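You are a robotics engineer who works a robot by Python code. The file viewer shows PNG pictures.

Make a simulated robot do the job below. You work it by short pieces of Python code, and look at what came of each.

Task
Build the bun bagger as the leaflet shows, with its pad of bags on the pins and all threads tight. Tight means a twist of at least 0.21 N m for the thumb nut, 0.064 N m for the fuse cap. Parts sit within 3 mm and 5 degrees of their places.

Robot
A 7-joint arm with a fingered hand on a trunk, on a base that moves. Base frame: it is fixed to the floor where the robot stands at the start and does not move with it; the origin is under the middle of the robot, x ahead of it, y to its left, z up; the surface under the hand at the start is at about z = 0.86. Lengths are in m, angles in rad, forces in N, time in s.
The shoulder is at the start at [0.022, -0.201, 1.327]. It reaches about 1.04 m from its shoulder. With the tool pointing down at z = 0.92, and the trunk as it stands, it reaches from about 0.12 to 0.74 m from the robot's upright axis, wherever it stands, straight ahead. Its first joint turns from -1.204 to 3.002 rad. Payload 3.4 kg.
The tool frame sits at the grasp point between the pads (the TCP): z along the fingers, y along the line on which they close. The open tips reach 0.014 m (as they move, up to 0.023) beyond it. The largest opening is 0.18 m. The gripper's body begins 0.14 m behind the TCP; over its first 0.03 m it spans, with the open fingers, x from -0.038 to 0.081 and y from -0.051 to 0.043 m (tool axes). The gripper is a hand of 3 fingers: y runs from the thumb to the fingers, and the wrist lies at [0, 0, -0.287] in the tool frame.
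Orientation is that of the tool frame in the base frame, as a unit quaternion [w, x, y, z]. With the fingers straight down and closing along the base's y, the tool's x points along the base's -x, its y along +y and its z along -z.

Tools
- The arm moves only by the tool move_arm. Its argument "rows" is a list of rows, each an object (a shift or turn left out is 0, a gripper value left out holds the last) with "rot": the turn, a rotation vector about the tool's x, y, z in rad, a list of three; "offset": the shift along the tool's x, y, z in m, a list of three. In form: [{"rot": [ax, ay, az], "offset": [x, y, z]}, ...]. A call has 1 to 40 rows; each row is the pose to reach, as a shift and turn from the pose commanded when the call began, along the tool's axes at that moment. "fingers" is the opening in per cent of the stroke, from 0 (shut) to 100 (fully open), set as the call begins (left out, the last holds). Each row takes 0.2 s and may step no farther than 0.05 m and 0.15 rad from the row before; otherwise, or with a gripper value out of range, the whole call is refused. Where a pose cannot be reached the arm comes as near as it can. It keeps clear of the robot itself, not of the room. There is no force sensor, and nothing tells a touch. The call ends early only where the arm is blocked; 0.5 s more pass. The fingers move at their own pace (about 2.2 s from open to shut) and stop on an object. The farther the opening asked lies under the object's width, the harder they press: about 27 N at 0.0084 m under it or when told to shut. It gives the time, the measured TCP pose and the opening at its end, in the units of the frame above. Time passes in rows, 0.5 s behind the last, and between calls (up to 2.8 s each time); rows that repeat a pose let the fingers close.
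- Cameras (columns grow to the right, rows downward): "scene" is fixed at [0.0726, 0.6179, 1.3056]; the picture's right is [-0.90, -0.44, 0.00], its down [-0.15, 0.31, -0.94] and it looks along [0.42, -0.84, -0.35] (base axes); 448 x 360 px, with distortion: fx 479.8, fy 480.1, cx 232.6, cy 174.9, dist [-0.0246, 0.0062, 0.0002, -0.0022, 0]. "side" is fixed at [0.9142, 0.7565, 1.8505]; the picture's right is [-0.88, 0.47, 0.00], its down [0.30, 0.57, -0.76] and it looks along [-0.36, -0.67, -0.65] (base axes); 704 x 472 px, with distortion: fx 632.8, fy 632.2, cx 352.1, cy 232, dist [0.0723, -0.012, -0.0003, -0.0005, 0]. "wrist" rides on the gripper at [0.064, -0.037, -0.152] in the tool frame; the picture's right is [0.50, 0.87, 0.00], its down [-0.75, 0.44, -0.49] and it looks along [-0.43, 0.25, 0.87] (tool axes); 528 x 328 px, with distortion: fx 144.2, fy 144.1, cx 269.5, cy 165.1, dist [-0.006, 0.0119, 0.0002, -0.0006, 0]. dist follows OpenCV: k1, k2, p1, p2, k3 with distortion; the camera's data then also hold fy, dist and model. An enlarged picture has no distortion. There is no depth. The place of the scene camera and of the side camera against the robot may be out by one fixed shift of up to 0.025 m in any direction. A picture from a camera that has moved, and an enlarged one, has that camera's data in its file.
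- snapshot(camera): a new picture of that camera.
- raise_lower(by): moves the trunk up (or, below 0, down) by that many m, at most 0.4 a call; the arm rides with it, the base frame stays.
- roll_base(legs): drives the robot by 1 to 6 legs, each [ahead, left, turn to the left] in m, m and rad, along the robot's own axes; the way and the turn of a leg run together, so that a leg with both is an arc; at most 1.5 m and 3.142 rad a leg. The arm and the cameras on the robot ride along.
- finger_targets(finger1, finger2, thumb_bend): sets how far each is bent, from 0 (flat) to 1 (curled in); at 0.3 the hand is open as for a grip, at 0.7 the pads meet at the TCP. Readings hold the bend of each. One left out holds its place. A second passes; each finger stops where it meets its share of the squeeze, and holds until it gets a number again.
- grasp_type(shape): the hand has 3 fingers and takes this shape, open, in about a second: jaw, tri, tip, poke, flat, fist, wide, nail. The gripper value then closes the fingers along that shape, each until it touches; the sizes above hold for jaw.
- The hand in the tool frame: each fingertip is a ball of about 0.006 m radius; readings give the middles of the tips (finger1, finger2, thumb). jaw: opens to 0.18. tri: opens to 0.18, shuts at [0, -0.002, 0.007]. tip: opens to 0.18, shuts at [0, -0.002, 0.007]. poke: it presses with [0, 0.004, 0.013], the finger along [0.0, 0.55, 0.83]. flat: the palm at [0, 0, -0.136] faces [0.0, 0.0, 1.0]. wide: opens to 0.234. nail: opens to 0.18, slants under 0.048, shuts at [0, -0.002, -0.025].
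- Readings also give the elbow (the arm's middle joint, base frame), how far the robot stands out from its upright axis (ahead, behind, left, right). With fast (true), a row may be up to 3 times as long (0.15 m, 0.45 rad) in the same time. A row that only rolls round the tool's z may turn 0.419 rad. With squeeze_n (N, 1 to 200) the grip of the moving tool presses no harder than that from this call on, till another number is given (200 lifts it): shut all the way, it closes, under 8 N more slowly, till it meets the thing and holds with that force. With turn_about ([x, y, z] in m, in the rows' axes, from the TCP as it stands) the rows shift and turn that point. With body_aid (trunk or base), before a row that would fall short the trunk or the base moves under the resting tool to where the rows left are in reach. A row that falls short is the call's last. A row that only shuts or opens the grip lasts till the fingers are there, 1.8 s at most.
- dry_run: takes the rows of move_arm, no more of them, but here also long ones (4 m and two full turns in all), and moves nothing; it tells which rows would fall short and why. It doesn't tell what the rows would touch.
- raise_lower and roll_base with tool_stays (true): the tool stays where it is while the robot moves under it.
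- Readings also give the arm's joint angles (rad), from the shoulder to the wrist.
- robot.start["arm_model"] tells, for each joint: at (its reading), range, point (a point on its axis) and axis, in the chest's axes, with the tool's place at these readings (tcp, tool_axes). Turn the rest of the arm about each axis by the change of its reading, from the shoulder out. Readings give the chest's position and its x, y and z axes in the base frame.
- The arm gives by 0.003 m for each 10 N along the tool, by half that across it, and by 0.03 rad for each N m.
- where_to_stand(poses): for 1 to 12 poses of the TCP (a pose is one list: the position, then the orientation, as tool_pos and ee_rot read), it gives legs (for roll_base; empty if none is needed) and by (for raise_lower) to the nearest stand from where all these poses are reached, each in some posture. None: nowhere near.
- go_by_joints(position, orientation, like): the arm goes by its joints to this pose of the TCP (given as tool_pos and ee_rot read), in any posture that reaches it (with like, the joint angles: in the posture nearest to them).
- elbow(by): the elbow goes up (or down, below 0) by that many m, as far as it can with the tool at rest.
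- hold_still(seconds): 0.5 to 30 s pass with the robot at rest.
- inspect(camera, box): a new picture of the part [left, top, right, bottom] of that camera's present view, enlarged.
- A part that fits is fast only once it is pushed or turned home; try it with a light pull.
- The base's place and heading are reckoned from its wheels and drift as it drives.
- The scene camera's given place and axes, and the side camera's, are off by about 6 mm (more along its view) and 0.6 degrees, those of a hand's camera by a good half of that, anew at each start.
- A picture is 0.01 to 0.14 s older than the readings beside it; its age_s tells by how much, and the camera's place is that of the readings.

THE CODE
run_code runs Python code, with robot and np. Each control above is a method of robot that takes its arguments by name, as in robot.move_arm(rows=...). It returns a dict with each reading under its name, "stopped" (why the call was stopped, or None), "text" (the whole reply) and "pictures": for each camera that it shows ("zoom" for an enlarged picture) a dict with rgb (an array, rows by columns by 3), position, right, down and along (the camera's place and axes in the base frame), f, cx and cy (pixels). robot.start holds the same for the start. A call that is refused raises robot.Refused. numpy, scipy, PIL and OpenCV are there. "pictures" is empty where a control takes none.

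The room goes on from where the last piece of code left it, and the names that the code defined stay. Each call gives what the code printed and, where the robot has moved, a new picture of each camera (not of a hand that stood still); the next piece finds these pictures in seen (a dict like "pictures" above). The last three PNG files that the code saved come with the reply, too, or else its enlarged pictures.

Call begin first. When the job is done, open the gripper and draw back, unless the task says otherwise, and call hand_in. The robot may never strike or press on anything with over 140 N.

Request:
begin()

```text
The code runs in /workdir/runs/start0.
clock: 0.0
tool_pos: [0.3568, -0.0926, 1.1895]
ee_rot: [0.0, 0.0, 1.0, 0.001]
width: 0.1798
shape: jaw
bend: [0.3, 0.3, 0.3]
fingertips: [[0.0833, 0.048, 0.0073], [-0.0835, 0.0483, 0.0067], [-0.0003, -0.0957, 0.0077]]
joint angles: [-0.517, 2.569, 0.747, 2.107, -0.852, 1.145, 2.574]
elbow: [0.2072, -0.3932, 1.6055]
trunk travel left (down, up): [-0.433, 0.109]
robot x, y, heading: [-0.0032, 0.0012, 0.0]
stands out: [0.467, 0.287, 0.256, 0.48]
chest position: [0.0054, -0.0036, 1.3266]
chest axes: [[1.0, 0.0, -0.0093], [0.0, 1.0, 0.0036], [0.0093, -0.0036, 1.0]]
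at 0 s; pictures: scene, wrist, side
```

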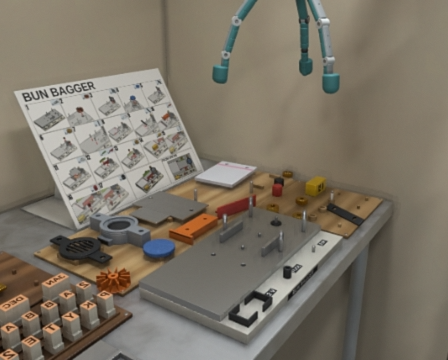

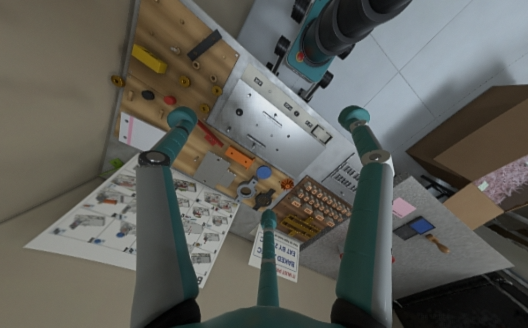

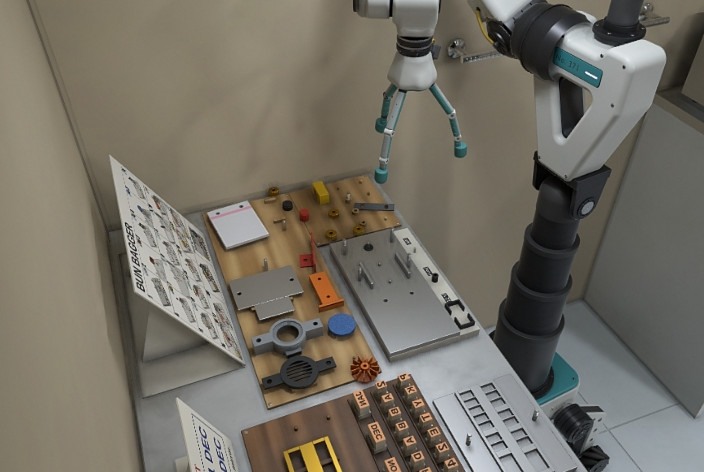

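```python
import numpy as np, cv2
from PIL import Image
print(robot.start.keys())
print(robot.start['arm_model'])
r=robot.inspect(camera='scene',box=[10,60,210,235])
print(r.keys()); z=r['pictures']['zoom']; print({k:(v if k!='rgb' else v.shape) for k,v in z.items()})
```

```text
dict_keys(['stopped', 'text', 'clock', 'tool_pos', 'ee_rot', 'width', 'shape', 'bend', 'fingertips', 'joint angles', 'elbow', 'trunk travel left (down, up)', 'robot x, y, heading', 'stands out', 'chest position', 'chest axes', 'pictures', 'arm_model'])
{'at': [-0.51732, 2.56912, 0.74718, 2.10696, -0.85155, 1.14563, 2.57419], 'range': [[-1.15192, 2.96706], [-0.40143, 2.56563], [-2.56563, 2.56563], [0.03491, 2.51327], [-2.86234, 2.86234], [-2.00713, 2.00713], [-3.00197, 3.00197]], 'point': [[0.0172, -0.1213, 0.001], [0.0171, -0.1962, 0.0013], [0.0649, -0.2584, 0.0859], [0.2028, -0.3853, 0.2821], [0.2837, -0.3037, 0.2549], [0.3469, -0.083, 0.1547], [0.3474, -0.0833, 0.0997]], 'axis': [[0.0, -1.0, 0.0036], [-0.8702, 0.0018, 0.4926], [0.4141, -0.5391, 0.7334], [-0.3956, 0.6191, 0.6784], [0.4932, 0.7663, -0.4117], [-0.8435, 0.537, -0.0109], [0.0095, -0.0052, -0.9999]], 'slides': [False, False, False, False, False, False, False], 'tcp': [0.3496, -0.0845, -0.1325], 'tool_axes': [[-1.0, -0.0005, -0.0095], [-0.0005, 1.0, -0.0052], [0.0095, -0.0052, -0.9999]]}
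dict_keys(['stopped', 'text', '2.04 times; it has an f, cx and cy of its own', 'pictures'])
{'position': array([0.0726, 0.6179, 1.3056]), 'right': array([-0.8959, -0.4442,  0.    ]), 'down': array([-0.1542,  0.3111, -0.9378]), 'along': array([ 0.4166, -0.8402, -0.3472]), 'f': 979.5, 'cx': 474.9, 'cy': 235.4, 'age_s': 0.027, 'rgb': (358, 448, 3)}
at 0 s; pictures: 002_zoom.png
```

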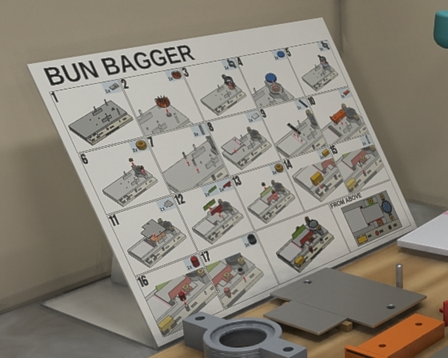

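```python
def zoom(cam,box):
    r=robot.inspect(camera=cam,box=[int(b) for b in box]); return r['pictures']['zoom']
CAM={'scene':(448,360),'side':(704,472),'wrist':(528,328)}
def proj(p,P):
    P=np.atleast_2d(P)-p['position']
    x=P@p['right'];y=P@p['down'];z=P@p['along']
    return np.stack([p['f']*x/z+p['cx'],p['f']*y/z+p['cy']],-1)
def mosaic(cam,box,s=6):
    W,H=CAM[cam]; w=int(W/s); h=int(H/s)
    tiles=[]
    xs=np.arange(box[0],box[2],w-4); ys=np.arange(box[1],box[3],h-4)
    for y in ys:
        for x in xs:
            x=min(x,W-w); yy=min(y,H-h)
            tiles.append(zoom(cam,[x,yy,x+w,yy+h]))
    f=tiles[0]['f']
    x0=min(-t['cx']*f/t['f'] for t in tiles); y0=min(-t['cy']*f/t['f'] for t in tiles)
    x1=max((t['rgb'].shape[1]-t['cx'])*f/t['f'] for t in tiles); y1=max((t['rgb'].shape[0]-t['cy'])*f/t['f'] for t in tiles)
    out=np.zeros((int(y1-y0),int(x1-x0),3),np.uint8)
    for t in tiles:
        k=f/t['f']
        M=np.array([[k,0,-t['cx']*k-x0],[0,k,-t['cy']*k-y0]])
        im=cv2.warpAffine(t['rgb'],M,(out.shape[1],out.shape[0]),flags=cv2.INTER_CUBIC,borderMode=cv2.BORDER_REPLICATE)
        m=cv2.warpAffine(np.ones(t['rgb'].shape[:2],np.uint8),M,(out.shape[1],out.shape[0]),flags=cv2.INTER_NEAREST)
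        out[m>0]=im[m>0]
    p=dict(tiles[0]); p['rgb']=out; p['cx']=-x0; p['cy']=-y0
    return p
def save(im,name):
    if isinstance(im,dict): im=im['rgb']
    Image.fromarray(im).save(name if name.endswith('.png') else name+'.png')
L=mosaic('scene',[10,62,205,232])
print(L['rgb'].shape,L['f'])
save(L,'leaf')
```

```text
(1357, 1280, 3) 2848.5
at 0 s; pictures: leaf.png
```

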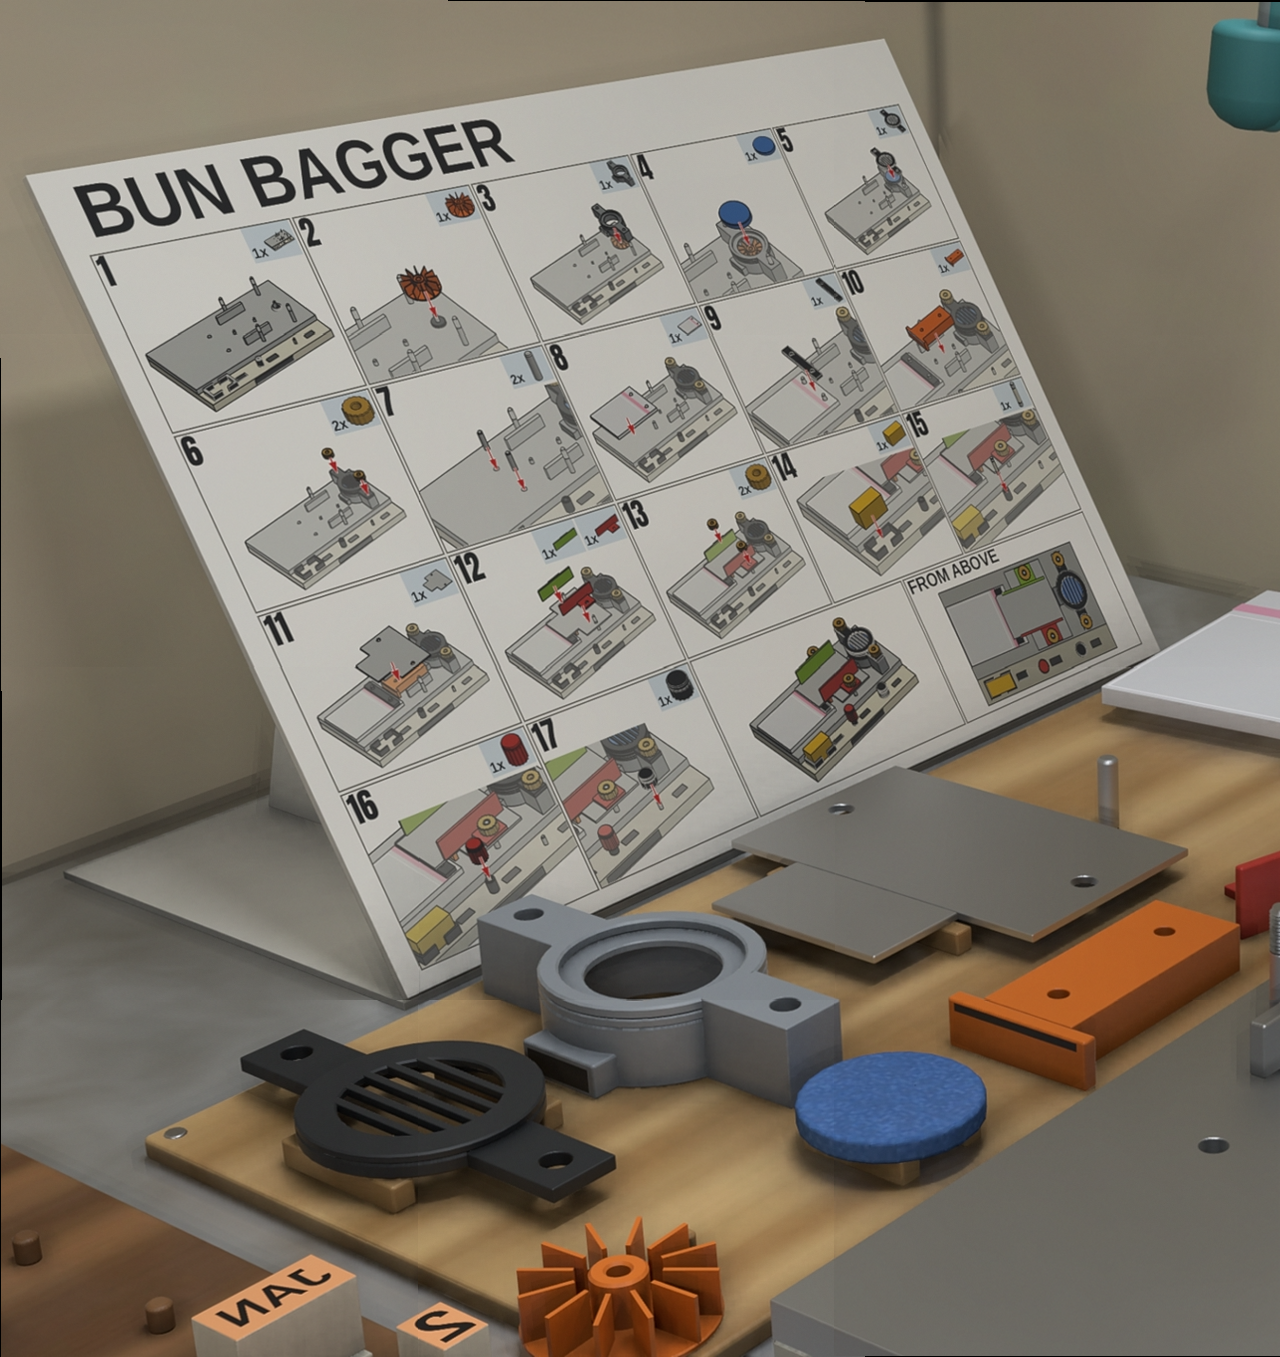

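```python
A=mosaic('scene',[130,150,400,345]); save(A,'A')
B=mosaic('side',[195,165,490,415]); save(B,'B')
print(A['rgb'].shape,B['rgb'].shape)
```

```text
(1262, 1713, 3) (1812, 2065, 3)
at 0 s; pictures: A.png
```

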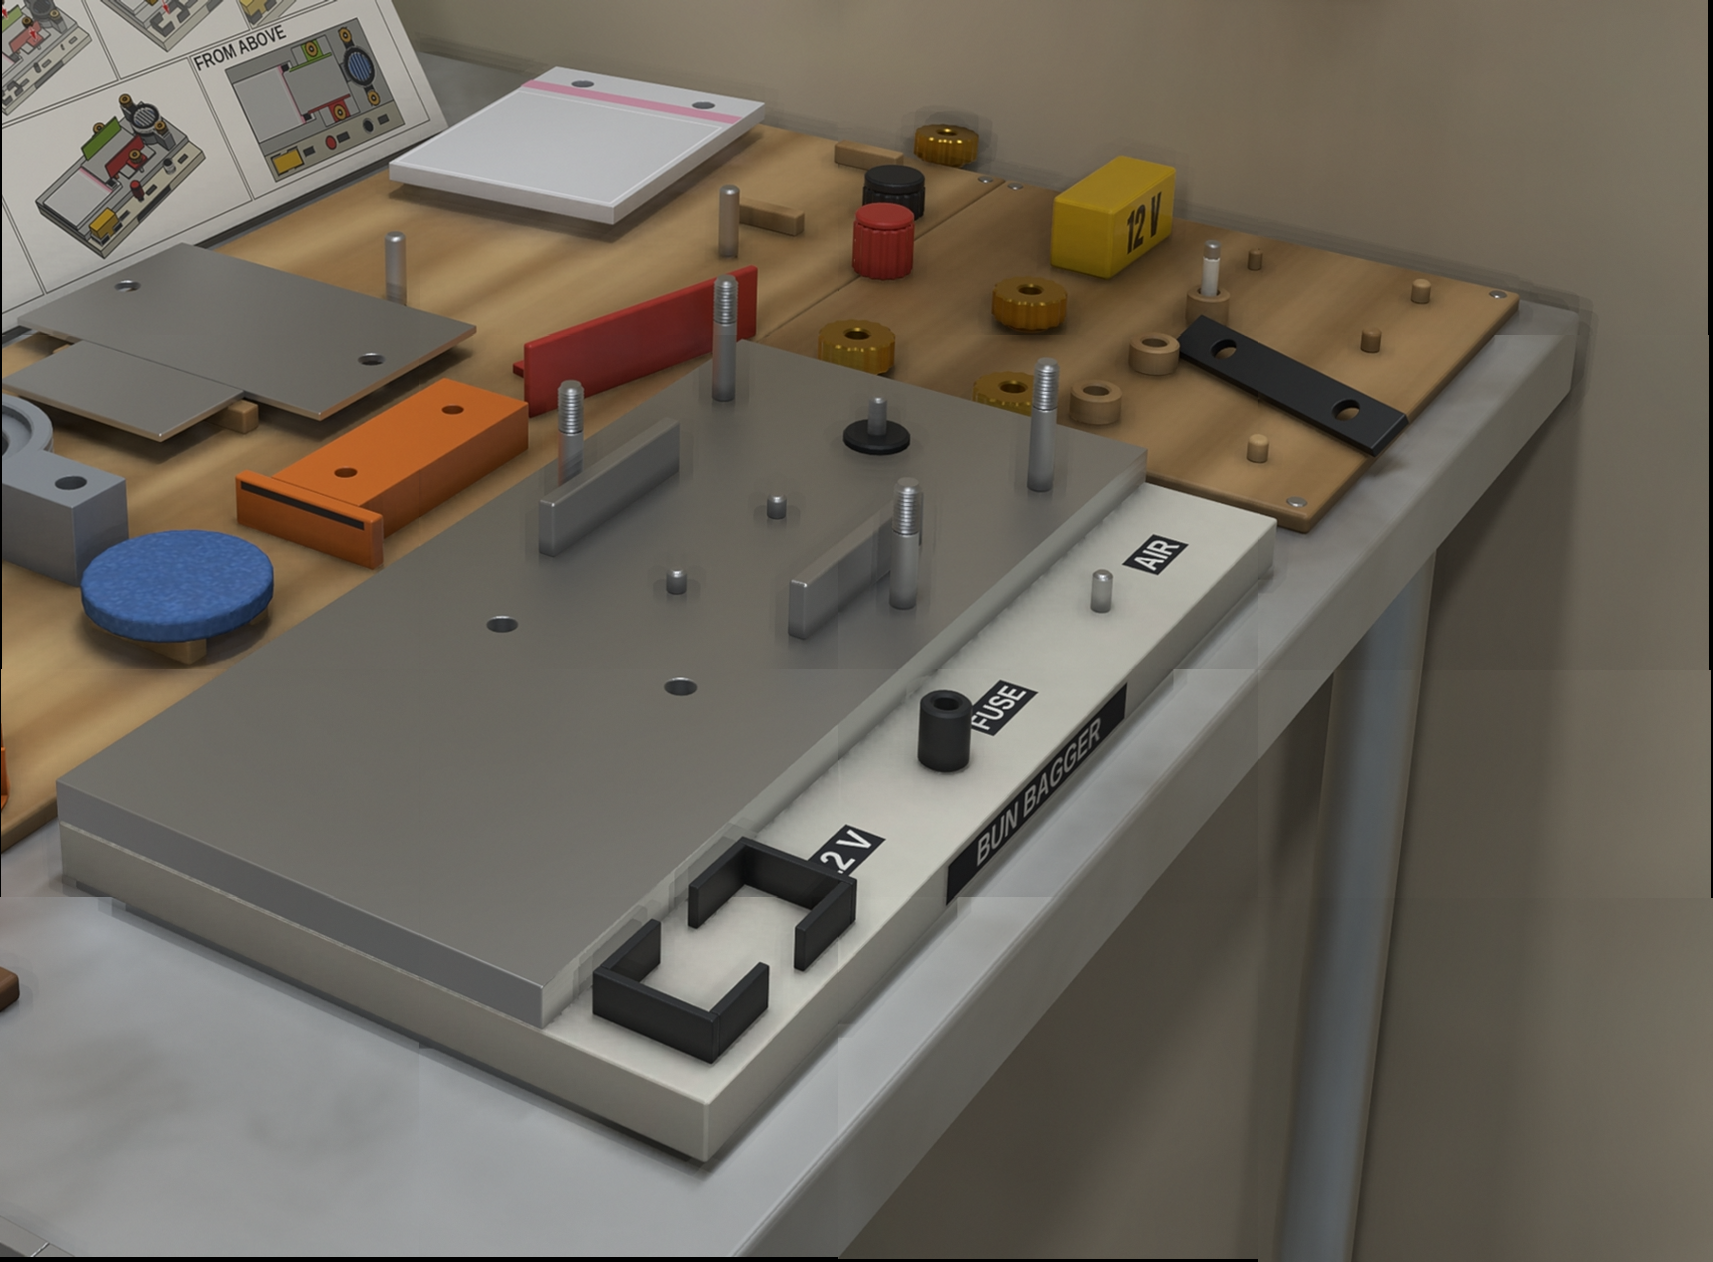

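View /workdir/runs/start0/B.png

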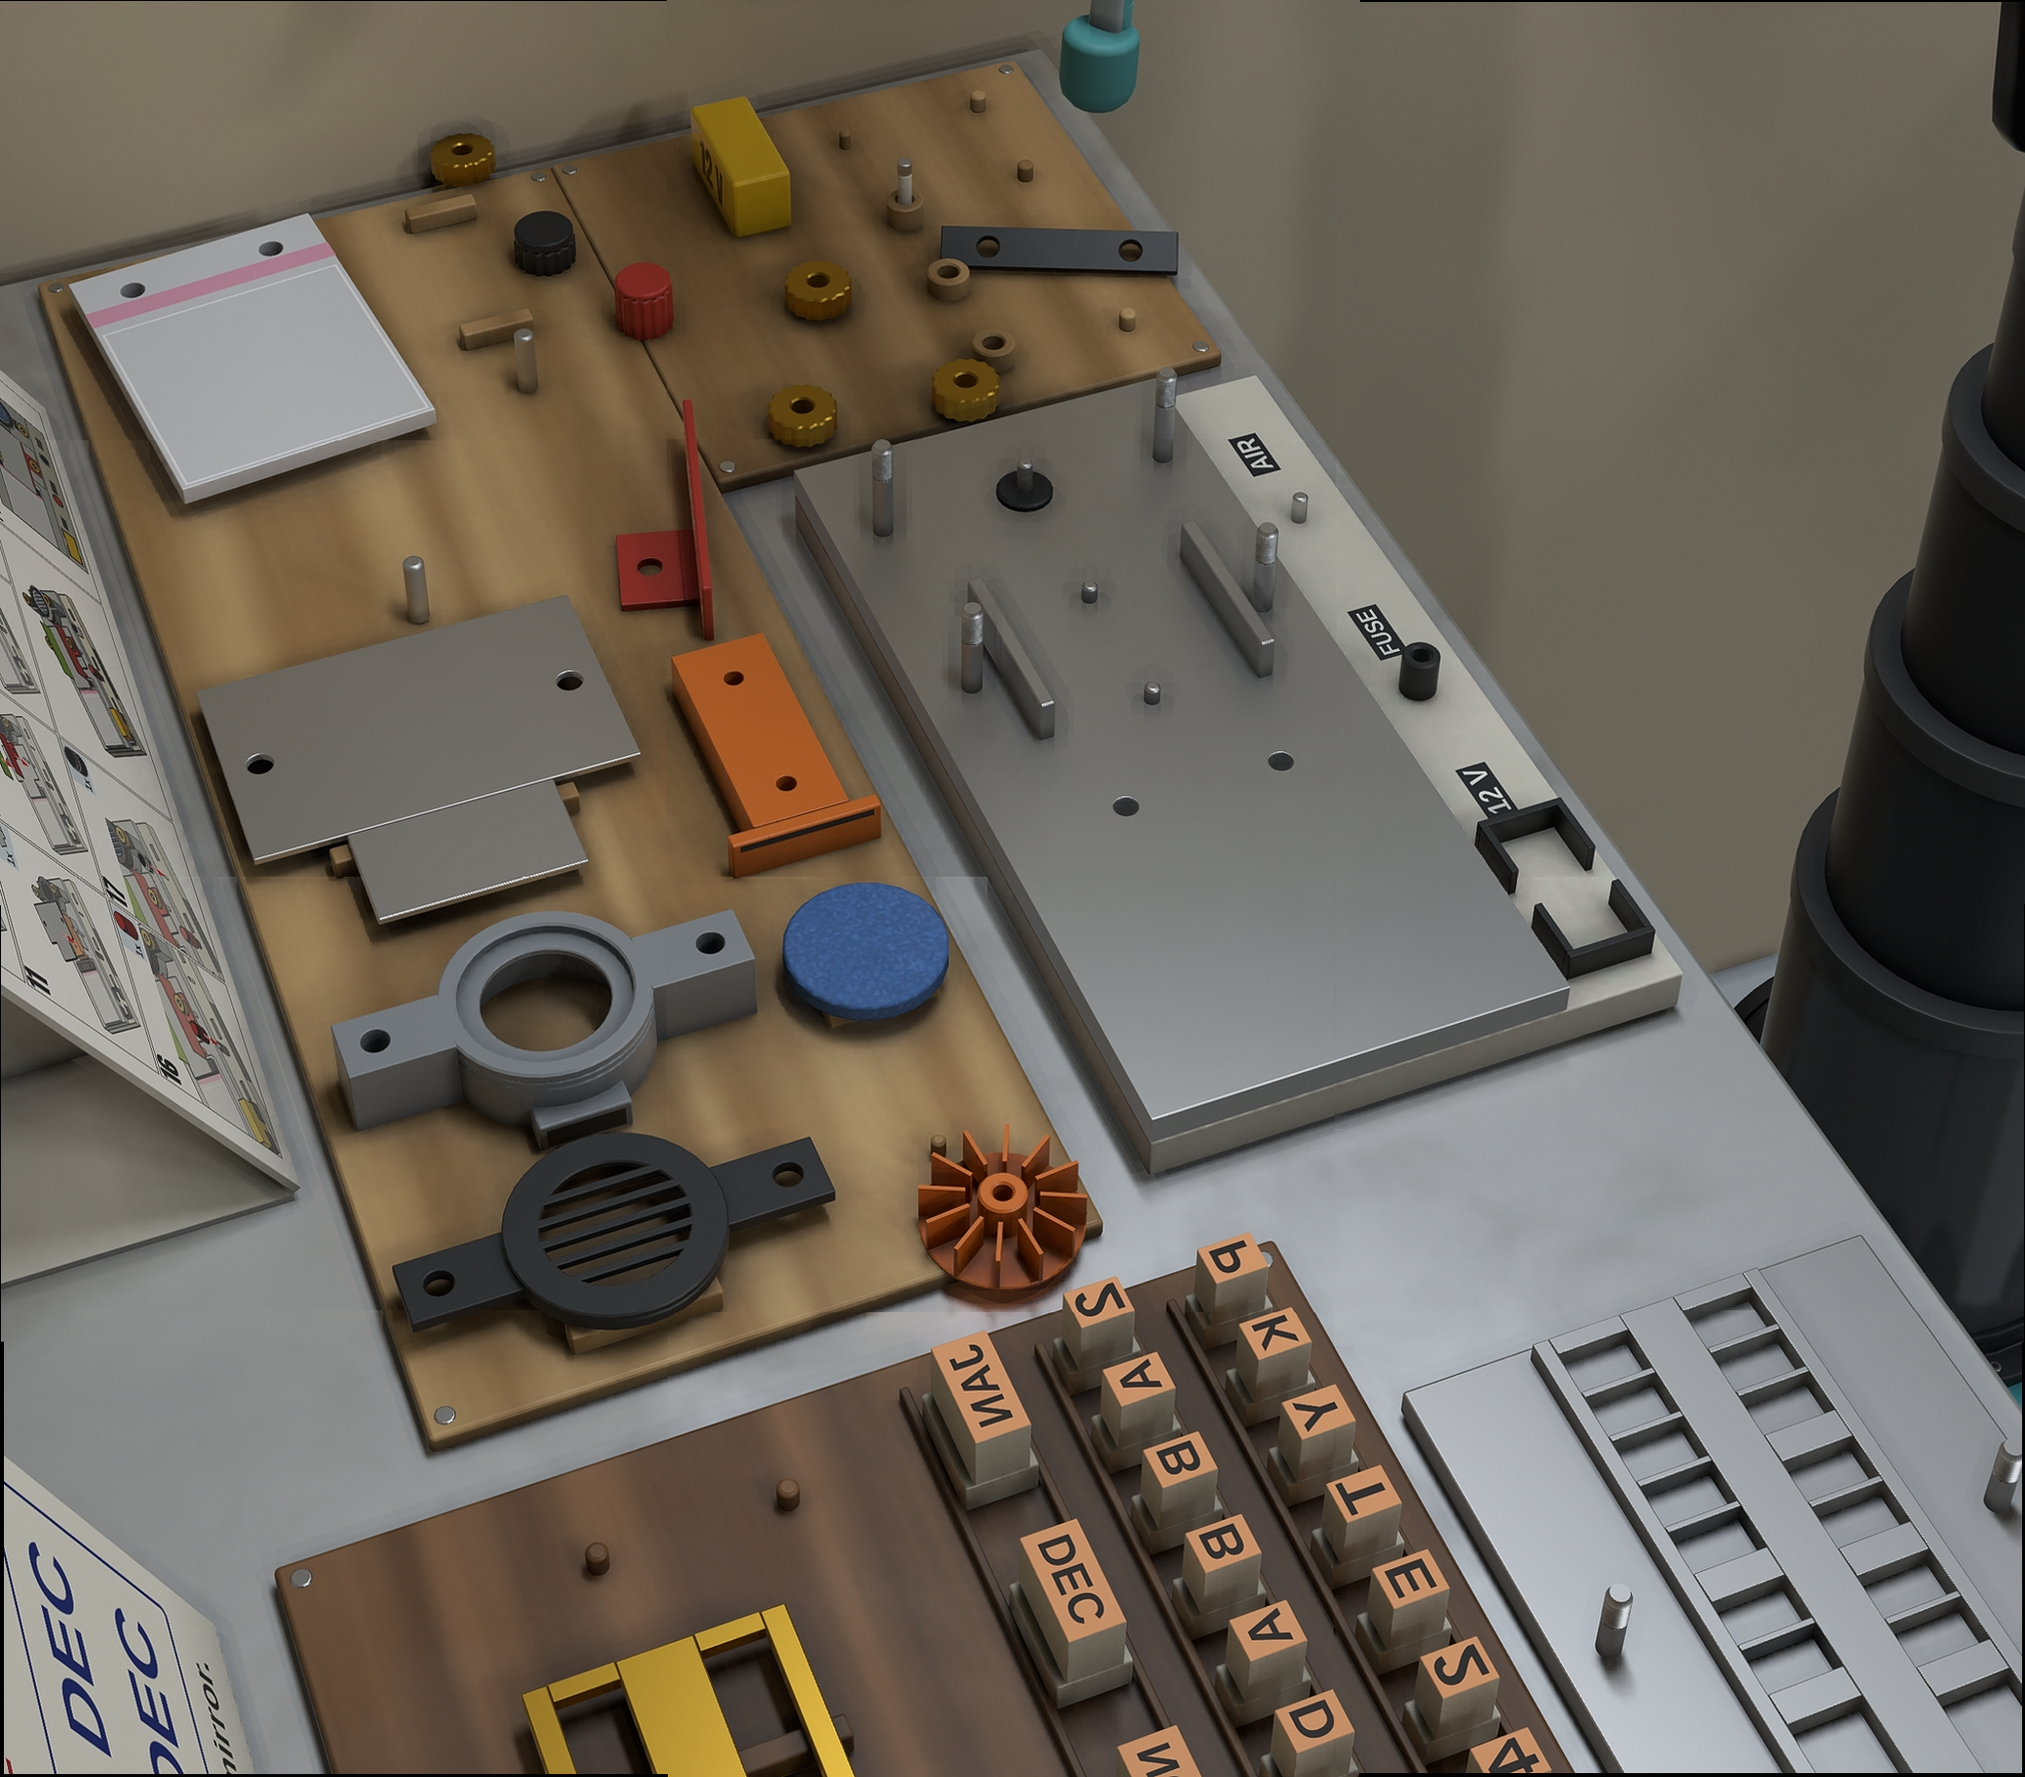

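```python
import time
C=mosaic('wrist',[80,10,340,200],s=5); save(C,'C'); print(C['rgb'].shape)
```

```text
(1239, 1525, 3)
at 0 s; pictures: C.png
```

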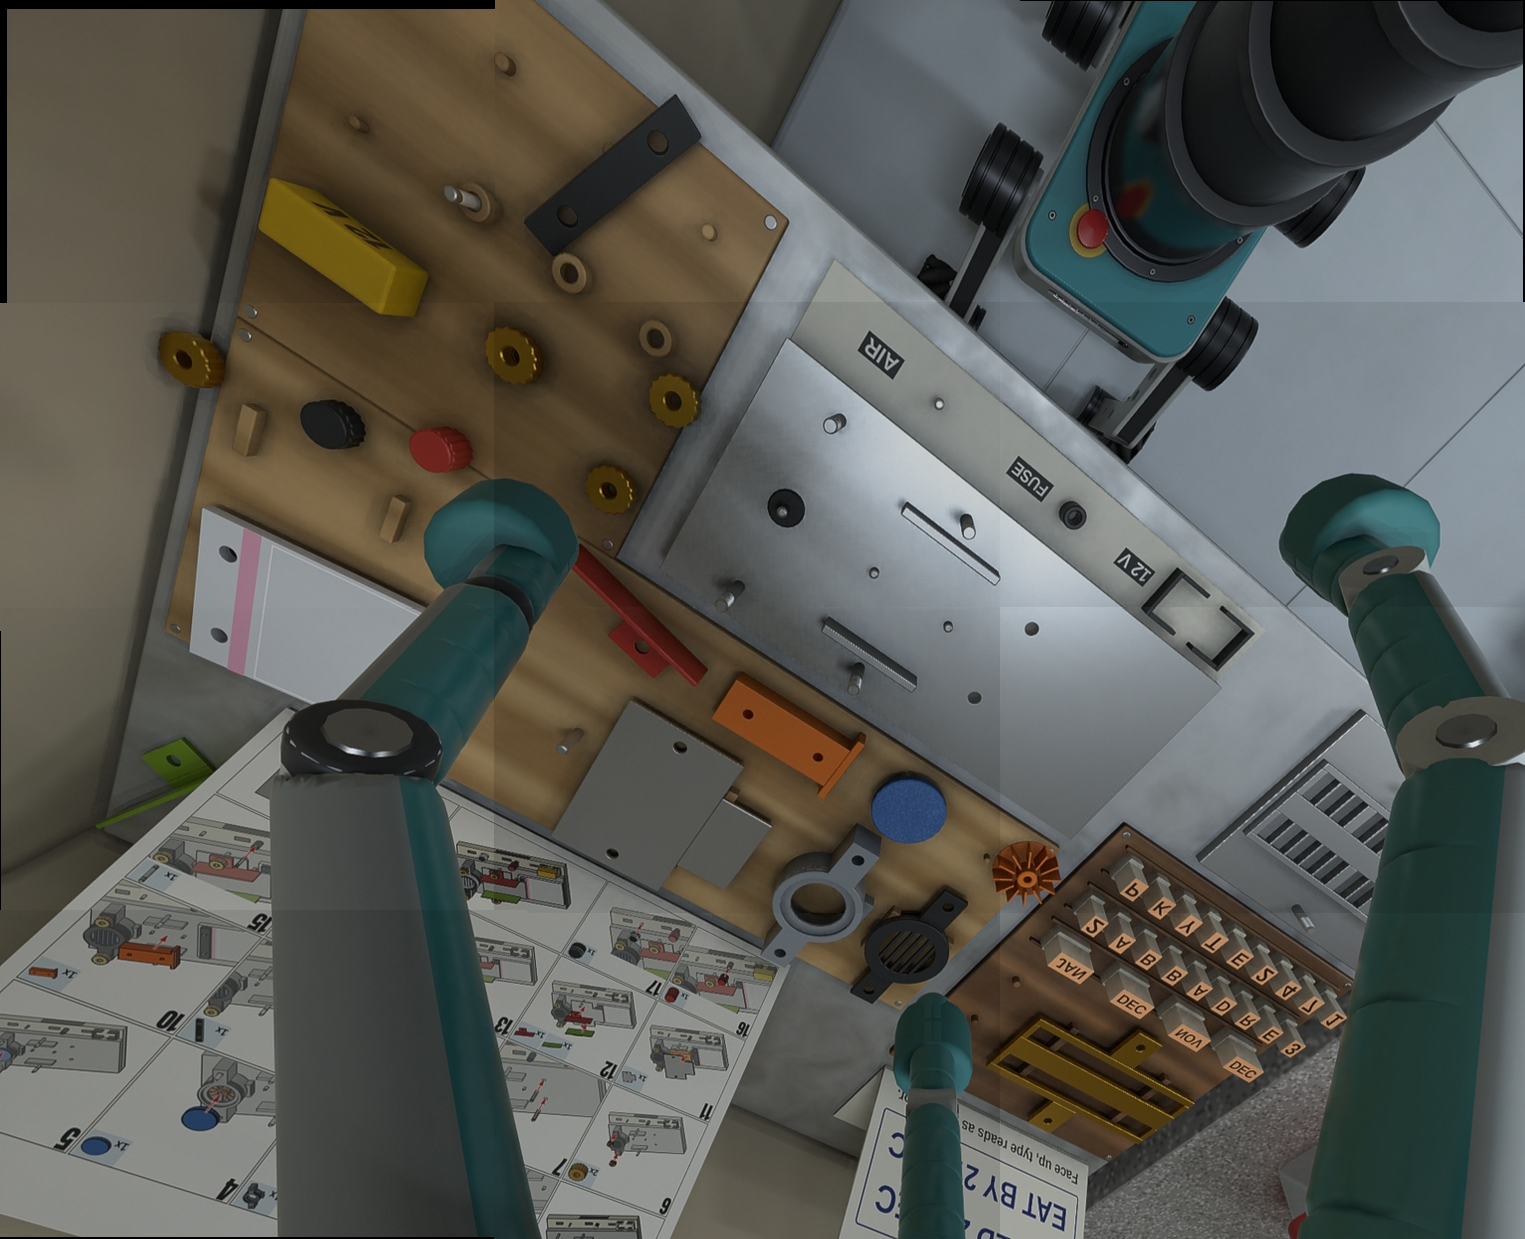

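```python
from scipy.spatial.transform import Rotation as Rot
from scipy.optimize import least_squares
np.set_printoptions(precision=4,suppress=True,linewidth=160)
def ray(p,uv):
    d=p['right']*(uv[0]-p['cx'])/p['f']+p['down']*(uv[1]-p['cy'])/p['f']+p['along']
    return np.array(p['position']),d/np.linalg.norm(d)
def tri(obs):
    M=np.zeros((3,3));b=np.zeros(3);rs=[]
    for p,uv in obs:
        o,d=ray(p,uv);Q=np.eye(3)-np.outer(d,d);M+=Q;b+=Q@o;rs.append((o,Q))
    X=np.linalg.solve(M,b)
    return X,np.array([np.linalg.norm(Q@(X-o)) for o,Q in rs])
def onz(p,uv,z):
    o,d=ray(p,uv);return o+d*(z-o[2])/d[2]
k=2065/2044
pts0={'S1':((727,279),(890,448),(723,602)),'S2':((1047,362),(1177,376),(830,427)),'S3':((571,385),(981,612),(854,686)),'S4':((908,483),(1279,532),(967,520)),
'H1':((502,624),(1136,813),(974,697)),'H2':((680,686),(1292,768),(1031,628)),'fuseh':((946,703),(1434,661),(1074,515)),
'nutwall':((946,132),(466,151),(183,359)),'nutA':((1030,289),(826,283),(510,355)),'nutB':((857,334),(810,409),(608,490)),'nutC':((1013,387),(975,383),(673,400)),
'pad1':((582,83),(133,292),(219,635)),'pad2':((703,105),(273,250),(227,554)),'bar1':((1224,348),(997,248),(567,215)),'bar2':((1346,410),(1141,251),(657,141)),
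'pl1':((126,285),(262,770),(612,853)),'pl2':((371,358),(574,686),(680,747)),'nz1':((452,409),(740,684),(748,714)),'nz2':((345,472),(793,790),(818,757)),
'screw1':((1296,501),(1212,349),(770,221)),'screw2':((986,179),(544,178),(245,336)),'screw3':((1015,185),(575,171),(251,312))}
for n,(a,b,c) in pts0.items():
    X,e=tri([(A,a),(B,np.array(b)*k),(C,c)]);X2,e2=tri([(A,a),(B,np.array(b)*k)])
    print(n,X,e*1000,X2)
print(onz(C,(173,760),0.86))
print({k_:v for k_,v in C.items() if k_!='rgb'})
```

```text
S1 [ 0.44   -0.1764  0.9386] [12.9582  4.1301 13.6451] [ 0.4328 -0.1851  0.93  ]
S2 [ 0.3274 -0.1635  0.9358] [14.8269  4.0372 16.9336] [ 0.317  -0.1721  0.9286]
S3 [ 0.4511 -0.089   0.9344] [11.2136  4.9007 12.9708] [ 0.4441 -0.0942  0.9273]
S4 [ 0.3361 -0.0783  0.9298] [10.5613  4.9052 13.0899] [ 0.3282 -0.0815  0.9257]
H1 [ 0.4337 -0.0118  0.8951] [11.1488  5.7923 14.1795] [ 0.4258 -0.0151  0.8889]
H2 [ 0.3749 -0.0048  0.8938] [11.8458  5.5112 15.0479] [ 0.366  -0.0086  0.888 ]
fuseh [ 0.3042 -0.0218  0.8973] [12.4199  4.8933 15.6161] [ 0.2946 -0.0264  0.8922]
nutwall [ 0.4806 -0.4894  0.8819] [16.9603  3.6796 16.5498] [ 0.4725 -0.5073  0.8698]
nutA [ 0.3887 -0.334   0.884 ] [15.7192  3.7571 16.9089] [ 0.3791 -0.3462  0.8745]
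nutB [ 0.43   -0.2658  0.8853] [14.7564  4.2061 15.9294] [ 0.4214 -0.2765  0.8755]
nutC [ 0.3657 -0.2499  0.8835] [14.9862  3.7558 16.6475] [ 0.3559 -0.2602  0.8749]
pad1 [ 0.6381 -0.4527  0.892 ] [15.7021  5.197  13.7859] [ 0.6343 -0.4709  0.8788]
pad2 [ 0.5791 -0.4528  0.8911] [16.1415  4.5869 14.8982] [ 0.5737 -0.4708  0.8781]
bar1 [ 0.3127 -0.3286  0.876 ] [15.6571  3.44   17.6516] [ 0.3019 -0.34    0.8683]
bar2 [ 0.2611 -0.2996  0.8739] [15.1163  3.778  18.0322] [ 0.2498 -0.3096  0.8678]
pl1 [ 0.6863 -0.1824  0.8874] [10.4742  6.1802 10.8531] [ 0.6832 -0.1892  0.8784]
pl2 [ 0.573  -0.1693  0.8864] [11.789   5.5187 12.7182] [ 0.5678 -0.1766  0.8771]
nz1 [ 0.5225 -0.1377  0.8909] [12.1221  5.4325 13.6131] [ 0.5161 -0.1443  0.882 ]
nz2 [ 0.5294 -0.0821  0.8907] [11.1026  5.7252 13.1088] [ 0.5232 -0.087   0.8827]
screw1 [ 0.2627 -0.2396  0.866 ] [14.6736  3.9951 17.5922] [ 0.2517 -0.2484  0.86  ]
screw2 [ 0.4548 -0.4684  0.8718] [17.375   3.4135 17.4868] [ 0.4458 -0.486   0.8596]
screw3 [ 0.4411 -0.467   0.8715] [17.1567  3.3756 17.3577] [ 0.4319 -0.484   0.8598]
[ 0.8065 -0.4994  0.86  ]
{'position': array([ 0.2943, -0.1297,  1.341 ]), 'right': array([-0.4992,  0.8665,  0.0017]), 'down': array([0.7549, 0.4339, 0.4917]), 'along': array([ 0.4254,  0.2467, -0.8708]), 'f': 722.3, 'cx': 936.8030277892991, 'cy': 773.6445758284065, 'age_s': 0.036}
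at 0 s; pictures: none, as the robot has not moved
```

```python
def q2R(q): return Rot.from_quat([q[1],q[2],q[3],q[0]]).as_matrix()
def R2q(R):
    q=Rot.from_matrix(R).as_quat(); return [float(q[3]),float(q[0]),float(q[1]),float(q[2])]
R0=np.diag([-1.,1,-1])
def Rz(a): return Rot.from_rotvec([0,0,np.radians(a)]).as_matrix()
def Rd(yaw): return Rz(yaw)@R0   # fingers down; yaw (deg, ccw from above). yaw 0: thumb at -y
class S: pass
st=S(); st.p=np.array(robot.start['tool_pos']); st.R=q2R(robot.start['ee_rot']); st.r=robot.start; st.log=[]
def upd(r):
    st.r=r; st.mp=np.array(r['tool_pos']); st.mR=q2R(r['ee_rot'])
    st.log.append((r['clock'],st.p.copy(),st.R.copy(),st.mp,st.mR,r['joint angles']))
    if r['stopped']: print('STOPPED',r['stopped'])
    return r
upd(robot.start)
def yawof(R): 
    M=R@R0.T; return np.degrees(np.arctan2(M[1,0],M[0,0]))
def show(tag=''):
    r=st.r
    print(tag,'t',r['clock'],'pos',st.mp,'err mm',np.round((st.mp-st.p)*1000,1),'rot err deg',np.round(np.degrees(Rot.from_matrix(st.mR@st.R.T).as_rotvec()),2),'yaw %.1f'%yawof(st.mR),'w',r['width'],'bend',r['bend'],'q',r['joint angles'])
def rows_for(poses):
    return [{'offset':[float(v) for v in st.R.T@(p-st.p)],'rot':[float(v) for v in Rot.from_matrix(st.R.T@R).as_rotvec()]} for p,R in poses]
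def interp(p0,Ra,p1,Rb,ds=0.03,da=0.12,ease=False):
    rv=Rot.from_matrix(Ra.T@Rb).as_rotvec()
    n=max(1,int(np.ceil(np.linalg.norm(p1-p0)/ds-1e-6)),int(np.ceil(np.linalg.norm(rv)/da-1e-6)))
    return [(p0+(p1-p0)*i/n,Ra@Rot.from_rotvec(rv*i/n).as_matrix()) for i in range(1,n+1)]
def run(poses,**kw):
    r=None
    for i in range(0,len(poses),40):
        ch=poses[i:i+40]
        r=robot.move_arm(rows=rows_for(ch),**kw); kw.pop('fingers',None)
        st.p,st.R=ch[-1][0].copy(),ch[-1][1].copy()
        upd(r)
        if r['stopped']: print(r['text']); break
    return r
def go(p=None,R=None,ds=0.03,da=0.12,hold=0,**kw):
    p=st.p if p is None else np.array(p,float); R=st.R if R is None else (Rd(R) if np.isscalar(R) else R)
    return run(interp(st.p,st.R,p,R,ds,da)+[(p,R)]*hold,**kw)
def rel(d,**kw): return go(st.p+np.array(d,float),**kw)
def grip(f,n=1,**kw): return run([(st.p,st.R)]*n,fingers=f,**kw)
def tips(): return np.array(st.r['fingertips'])
def hand_pics(name):
    ims=[]
    for cam in ('scene','side'):
        p=robot.start['pictures'][cam]; uv=proj(p,st.mp+[0,0,0.03])[0]; W,H=CAM[cam]; s=4 if cam=='scene' else 6
        w,h=W/s,H/s
        x=np.clip(uv[0]-w/2,0,W-w); y=np.clip(uv[1]-h/2,0,H-h)
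        im=zoom(cam,[x,y,x+w,y+h])['rgb']; ims.append(cv2.resize(im,(int(im.shape[1]*360/im.shape[0]),360)))
    return np.hstack(ims)
r=rel([0,0,-0.06]); show(); print(r['text'])
out=[]
for f in (50,20,0):
    grip(f,n=5); show(); print(tips()); out.append(hand_pics(''))
save(np.vstack(out),'h')
```

```text
t 1.6 pos [ 0.3538 -0.0929  1.1304] err mm [-3.  -0.3  0.9] rot err deg [0. 0. 0.] yaw 0.0 w 0.1798 bend [0.3, 0.3, 0.3] q [-0.653, 2.569, 0.757, 2.152, -0.998, 1.058, 2.681]
clock: 1.6
tool_pos: [0.3538, -0.0929, 1.1304]
ee_rot: [0.0, 0.0, 1.0, 0.001]
width: 0.1798
shape: jaw
bend: [0.3, 0.3, 0.3]
fingertips: [[0.0833, 0.048, 0.0073], [-0.0835, 0.0483, 0.0067], [-0.0003, -0.0957, 0.0077]]
joint angles: [-0.653, 2.569, 0.757, 2.152, -0.998, 1.058, 2.681]
elbow: [0.2451, -0.3918, 1.5763]
joints allow a turn about the tool's z of: [0.349, -5.76]
trunk travel left (down, up): [-0.433, 0.109]
robot x, y, heading: [-0.0032, 0.0013, 0.0]
stands out: [0.469, 0.287, 0.256, 0.479]
chest position: [0.0055, -0.0036, 1.3268]
chest axes: [[1.0, 0.0, -0.0094], [0.0, 1.0, 0.0036], [0.0094, -0.0036, 0.9999]]
 t 4.7 pos [ 0.3533 -0.0929  1.1305] err mm [-3.5 -0.3  1. ] rot err deg [0.   0.11 0.  ] yaw 0.0 w 0.0892 bend [0.5, 0.5, 0.5] q [-0.653, 2.569, 0.759, 2.154, -0.998, 1.058, 2.681]
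[[ 0.0443  0.0242  0.0072]
 [-0.0439  0.0247  0.0068]
 [ 0.0003 -0.0508  0.0069]]
 t 6.8 pos [ 0.3533 -0.0929  1.1305] err mm [-3.5 -0.3  1. ] rot err deg [0.   0.11 0.  ] yaw 0.0 w 0.0356 bend [0.62, 0.62, 0.62] q [-0.653, 2.569, 0.759, 2.154, -0.998, 1.058, 2.681]
[[ 0.0208  0.0118  0.0073]
 [-0.0212  0.012   0.0073]
 [ 0.0002 -0.024   0.0073]]
 t 9.2 pos [ 0.3533 -0.0929  1.1305] err mm [-3.5 -0.3  1. ] rot err deg [0.   0.11 0.  ] yaw 0.0 w 0.0 bend [0.71, 0.7, 0.72] q [-0.653, 2.569, 0.759, 2.154, -0.998, 1.058, 2.681]
[[ 0.0024  0.0053  0.0078]
 [-0.0047  0.0019  0.0073]
 [ 0.0003 -0.0007  0.0045]]
at 9 s; pictures: scene, wrist, side, h.png
```

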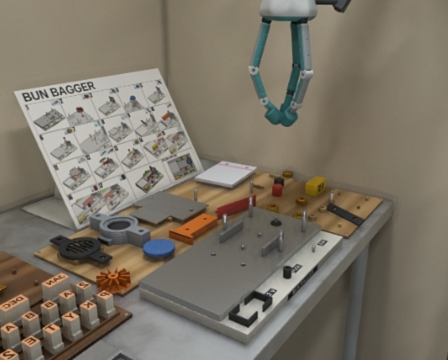

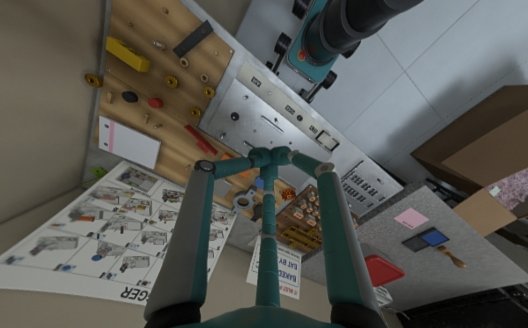

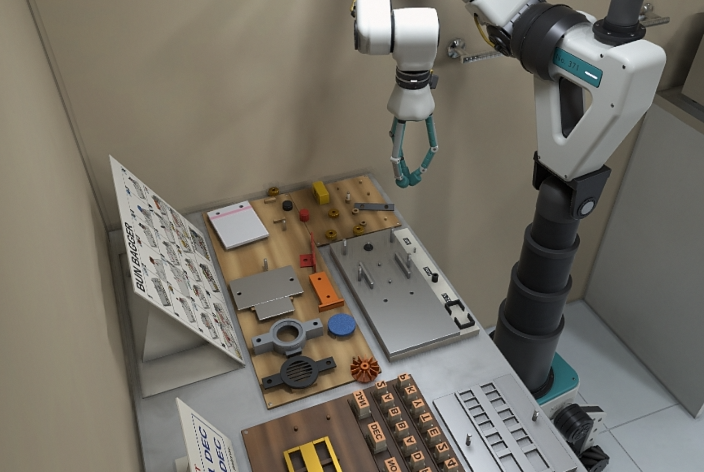

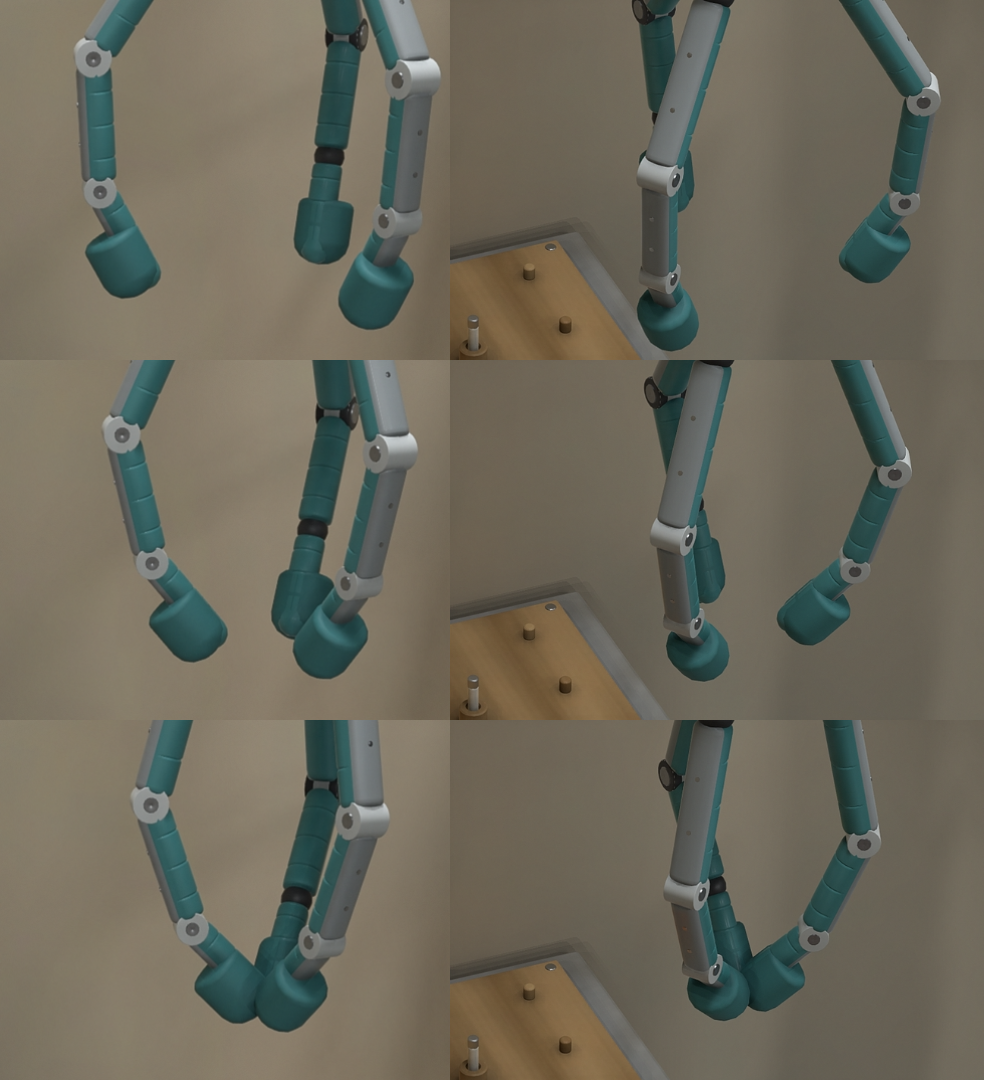

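```python
out=[]
for shp in ('tri','tip','nail'):
    upd(robot.grasp_type(shape=shp)); print(shp,tips().ravel())
    for f in (40,25,15,5):
        grip(f,n=2); print(f,st.r['width'],st.r['bend'],tips().ravel())
        if shp=='nail' or f==15 and shp=='tip': out.append(hand_pics(''))
save(np.vstack(out[:1]+out[2:]),'h')
```

```text
tri [ 0.078   0.0455  0.0092 -0.0782  0.0437  0.0098 -0.0012 -0.0916  0.0091]
40 0.0716 [0.54, 0.54, 0.54] [ 0.0357  0.0207  0.0074 -0.0358  0.0211  0.0072 -0.0006 -0.043   0.0065]
25 0.045 [0.6, 0.6, 0.6] [ 0.025   0.0135  0.0074 -0.0242  0.0137  0.0073 -0.0001 -0.0283  0.006 ]
15 0.0269 [0.64, 0.64, 0.64] [ 0.0164  0.0095  0.0079 -0.017   0.0105  0.0069  0.0007 -0.0202  0.0069]
5 0.0096 [0.68, 0.68, 0.68] [ 0.0088  0.0049  0.0068 -0.0087  0.0056  0.0068 -0.0007 -0.0104  0.0071]
tip [ 0.0829  0.0479  0.0066 -0.0823  0.0483  0.0079  0.0008 -0.0958  0.0073]
40 0.0713 [0.54, 0.54, 0.54] [ 0.0357  0.0223  0.0075 -0.036   0.0209  0.0067  0.0001 -0.0428  0.0076]
25 0.0444 [0.6, 0.6, 0.6] [ 0.0237  0.0142  0.0068 -0.0238  0.0147  0.0065 -0.0002 -0.0277  0.0069]
15 0.0267 [0.64, 0.64, 0.64] [ 0.0169  0.0099  0.0072 -0.0171  0.0106  0.0068 -0.0004 -0.0204  0.0072]
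5 0.0099 [0.68, 0.68, 0.68] [ 0.0082  0.0052  0.008  -0.0106  0.0045  0.0072  0.     -0.011   0.007 ]
nail [ 0.0834  0.0475  0.0078 -0.0827  0.0481  0.0082  0.0004 -0.0963  0.0084]
40 0.0721 [0.54, 0.54, 0.54] [ 0.0372  0.0215  0.0069 -0.0374  0.0213  0.0079 -0.0008 -0.0411  0.0075]
25 0.0451 [0.64, 0.64, 0.48] [ 0.0252  0.0152 -0.0257 -0.0251  0.0143 -0.0256  0.     -0.0299 -0.0248]
15 0.0266 [0.7, 0.7, 0.48] [ 0.0164  0.0101 -0.0247 -0.017   0.0101 -0.0256 -0.0004 -0.0204 -0.0243]
5 0.0088 [0.73, 0.73, 0.48] [ 0.0093  0.0049 -0.0246 -0.0094  0.0049 -0.0255 -0.0006 -0.01   -0.0254]
at 32 s; pictures: scene, wrist, side, h.png
```

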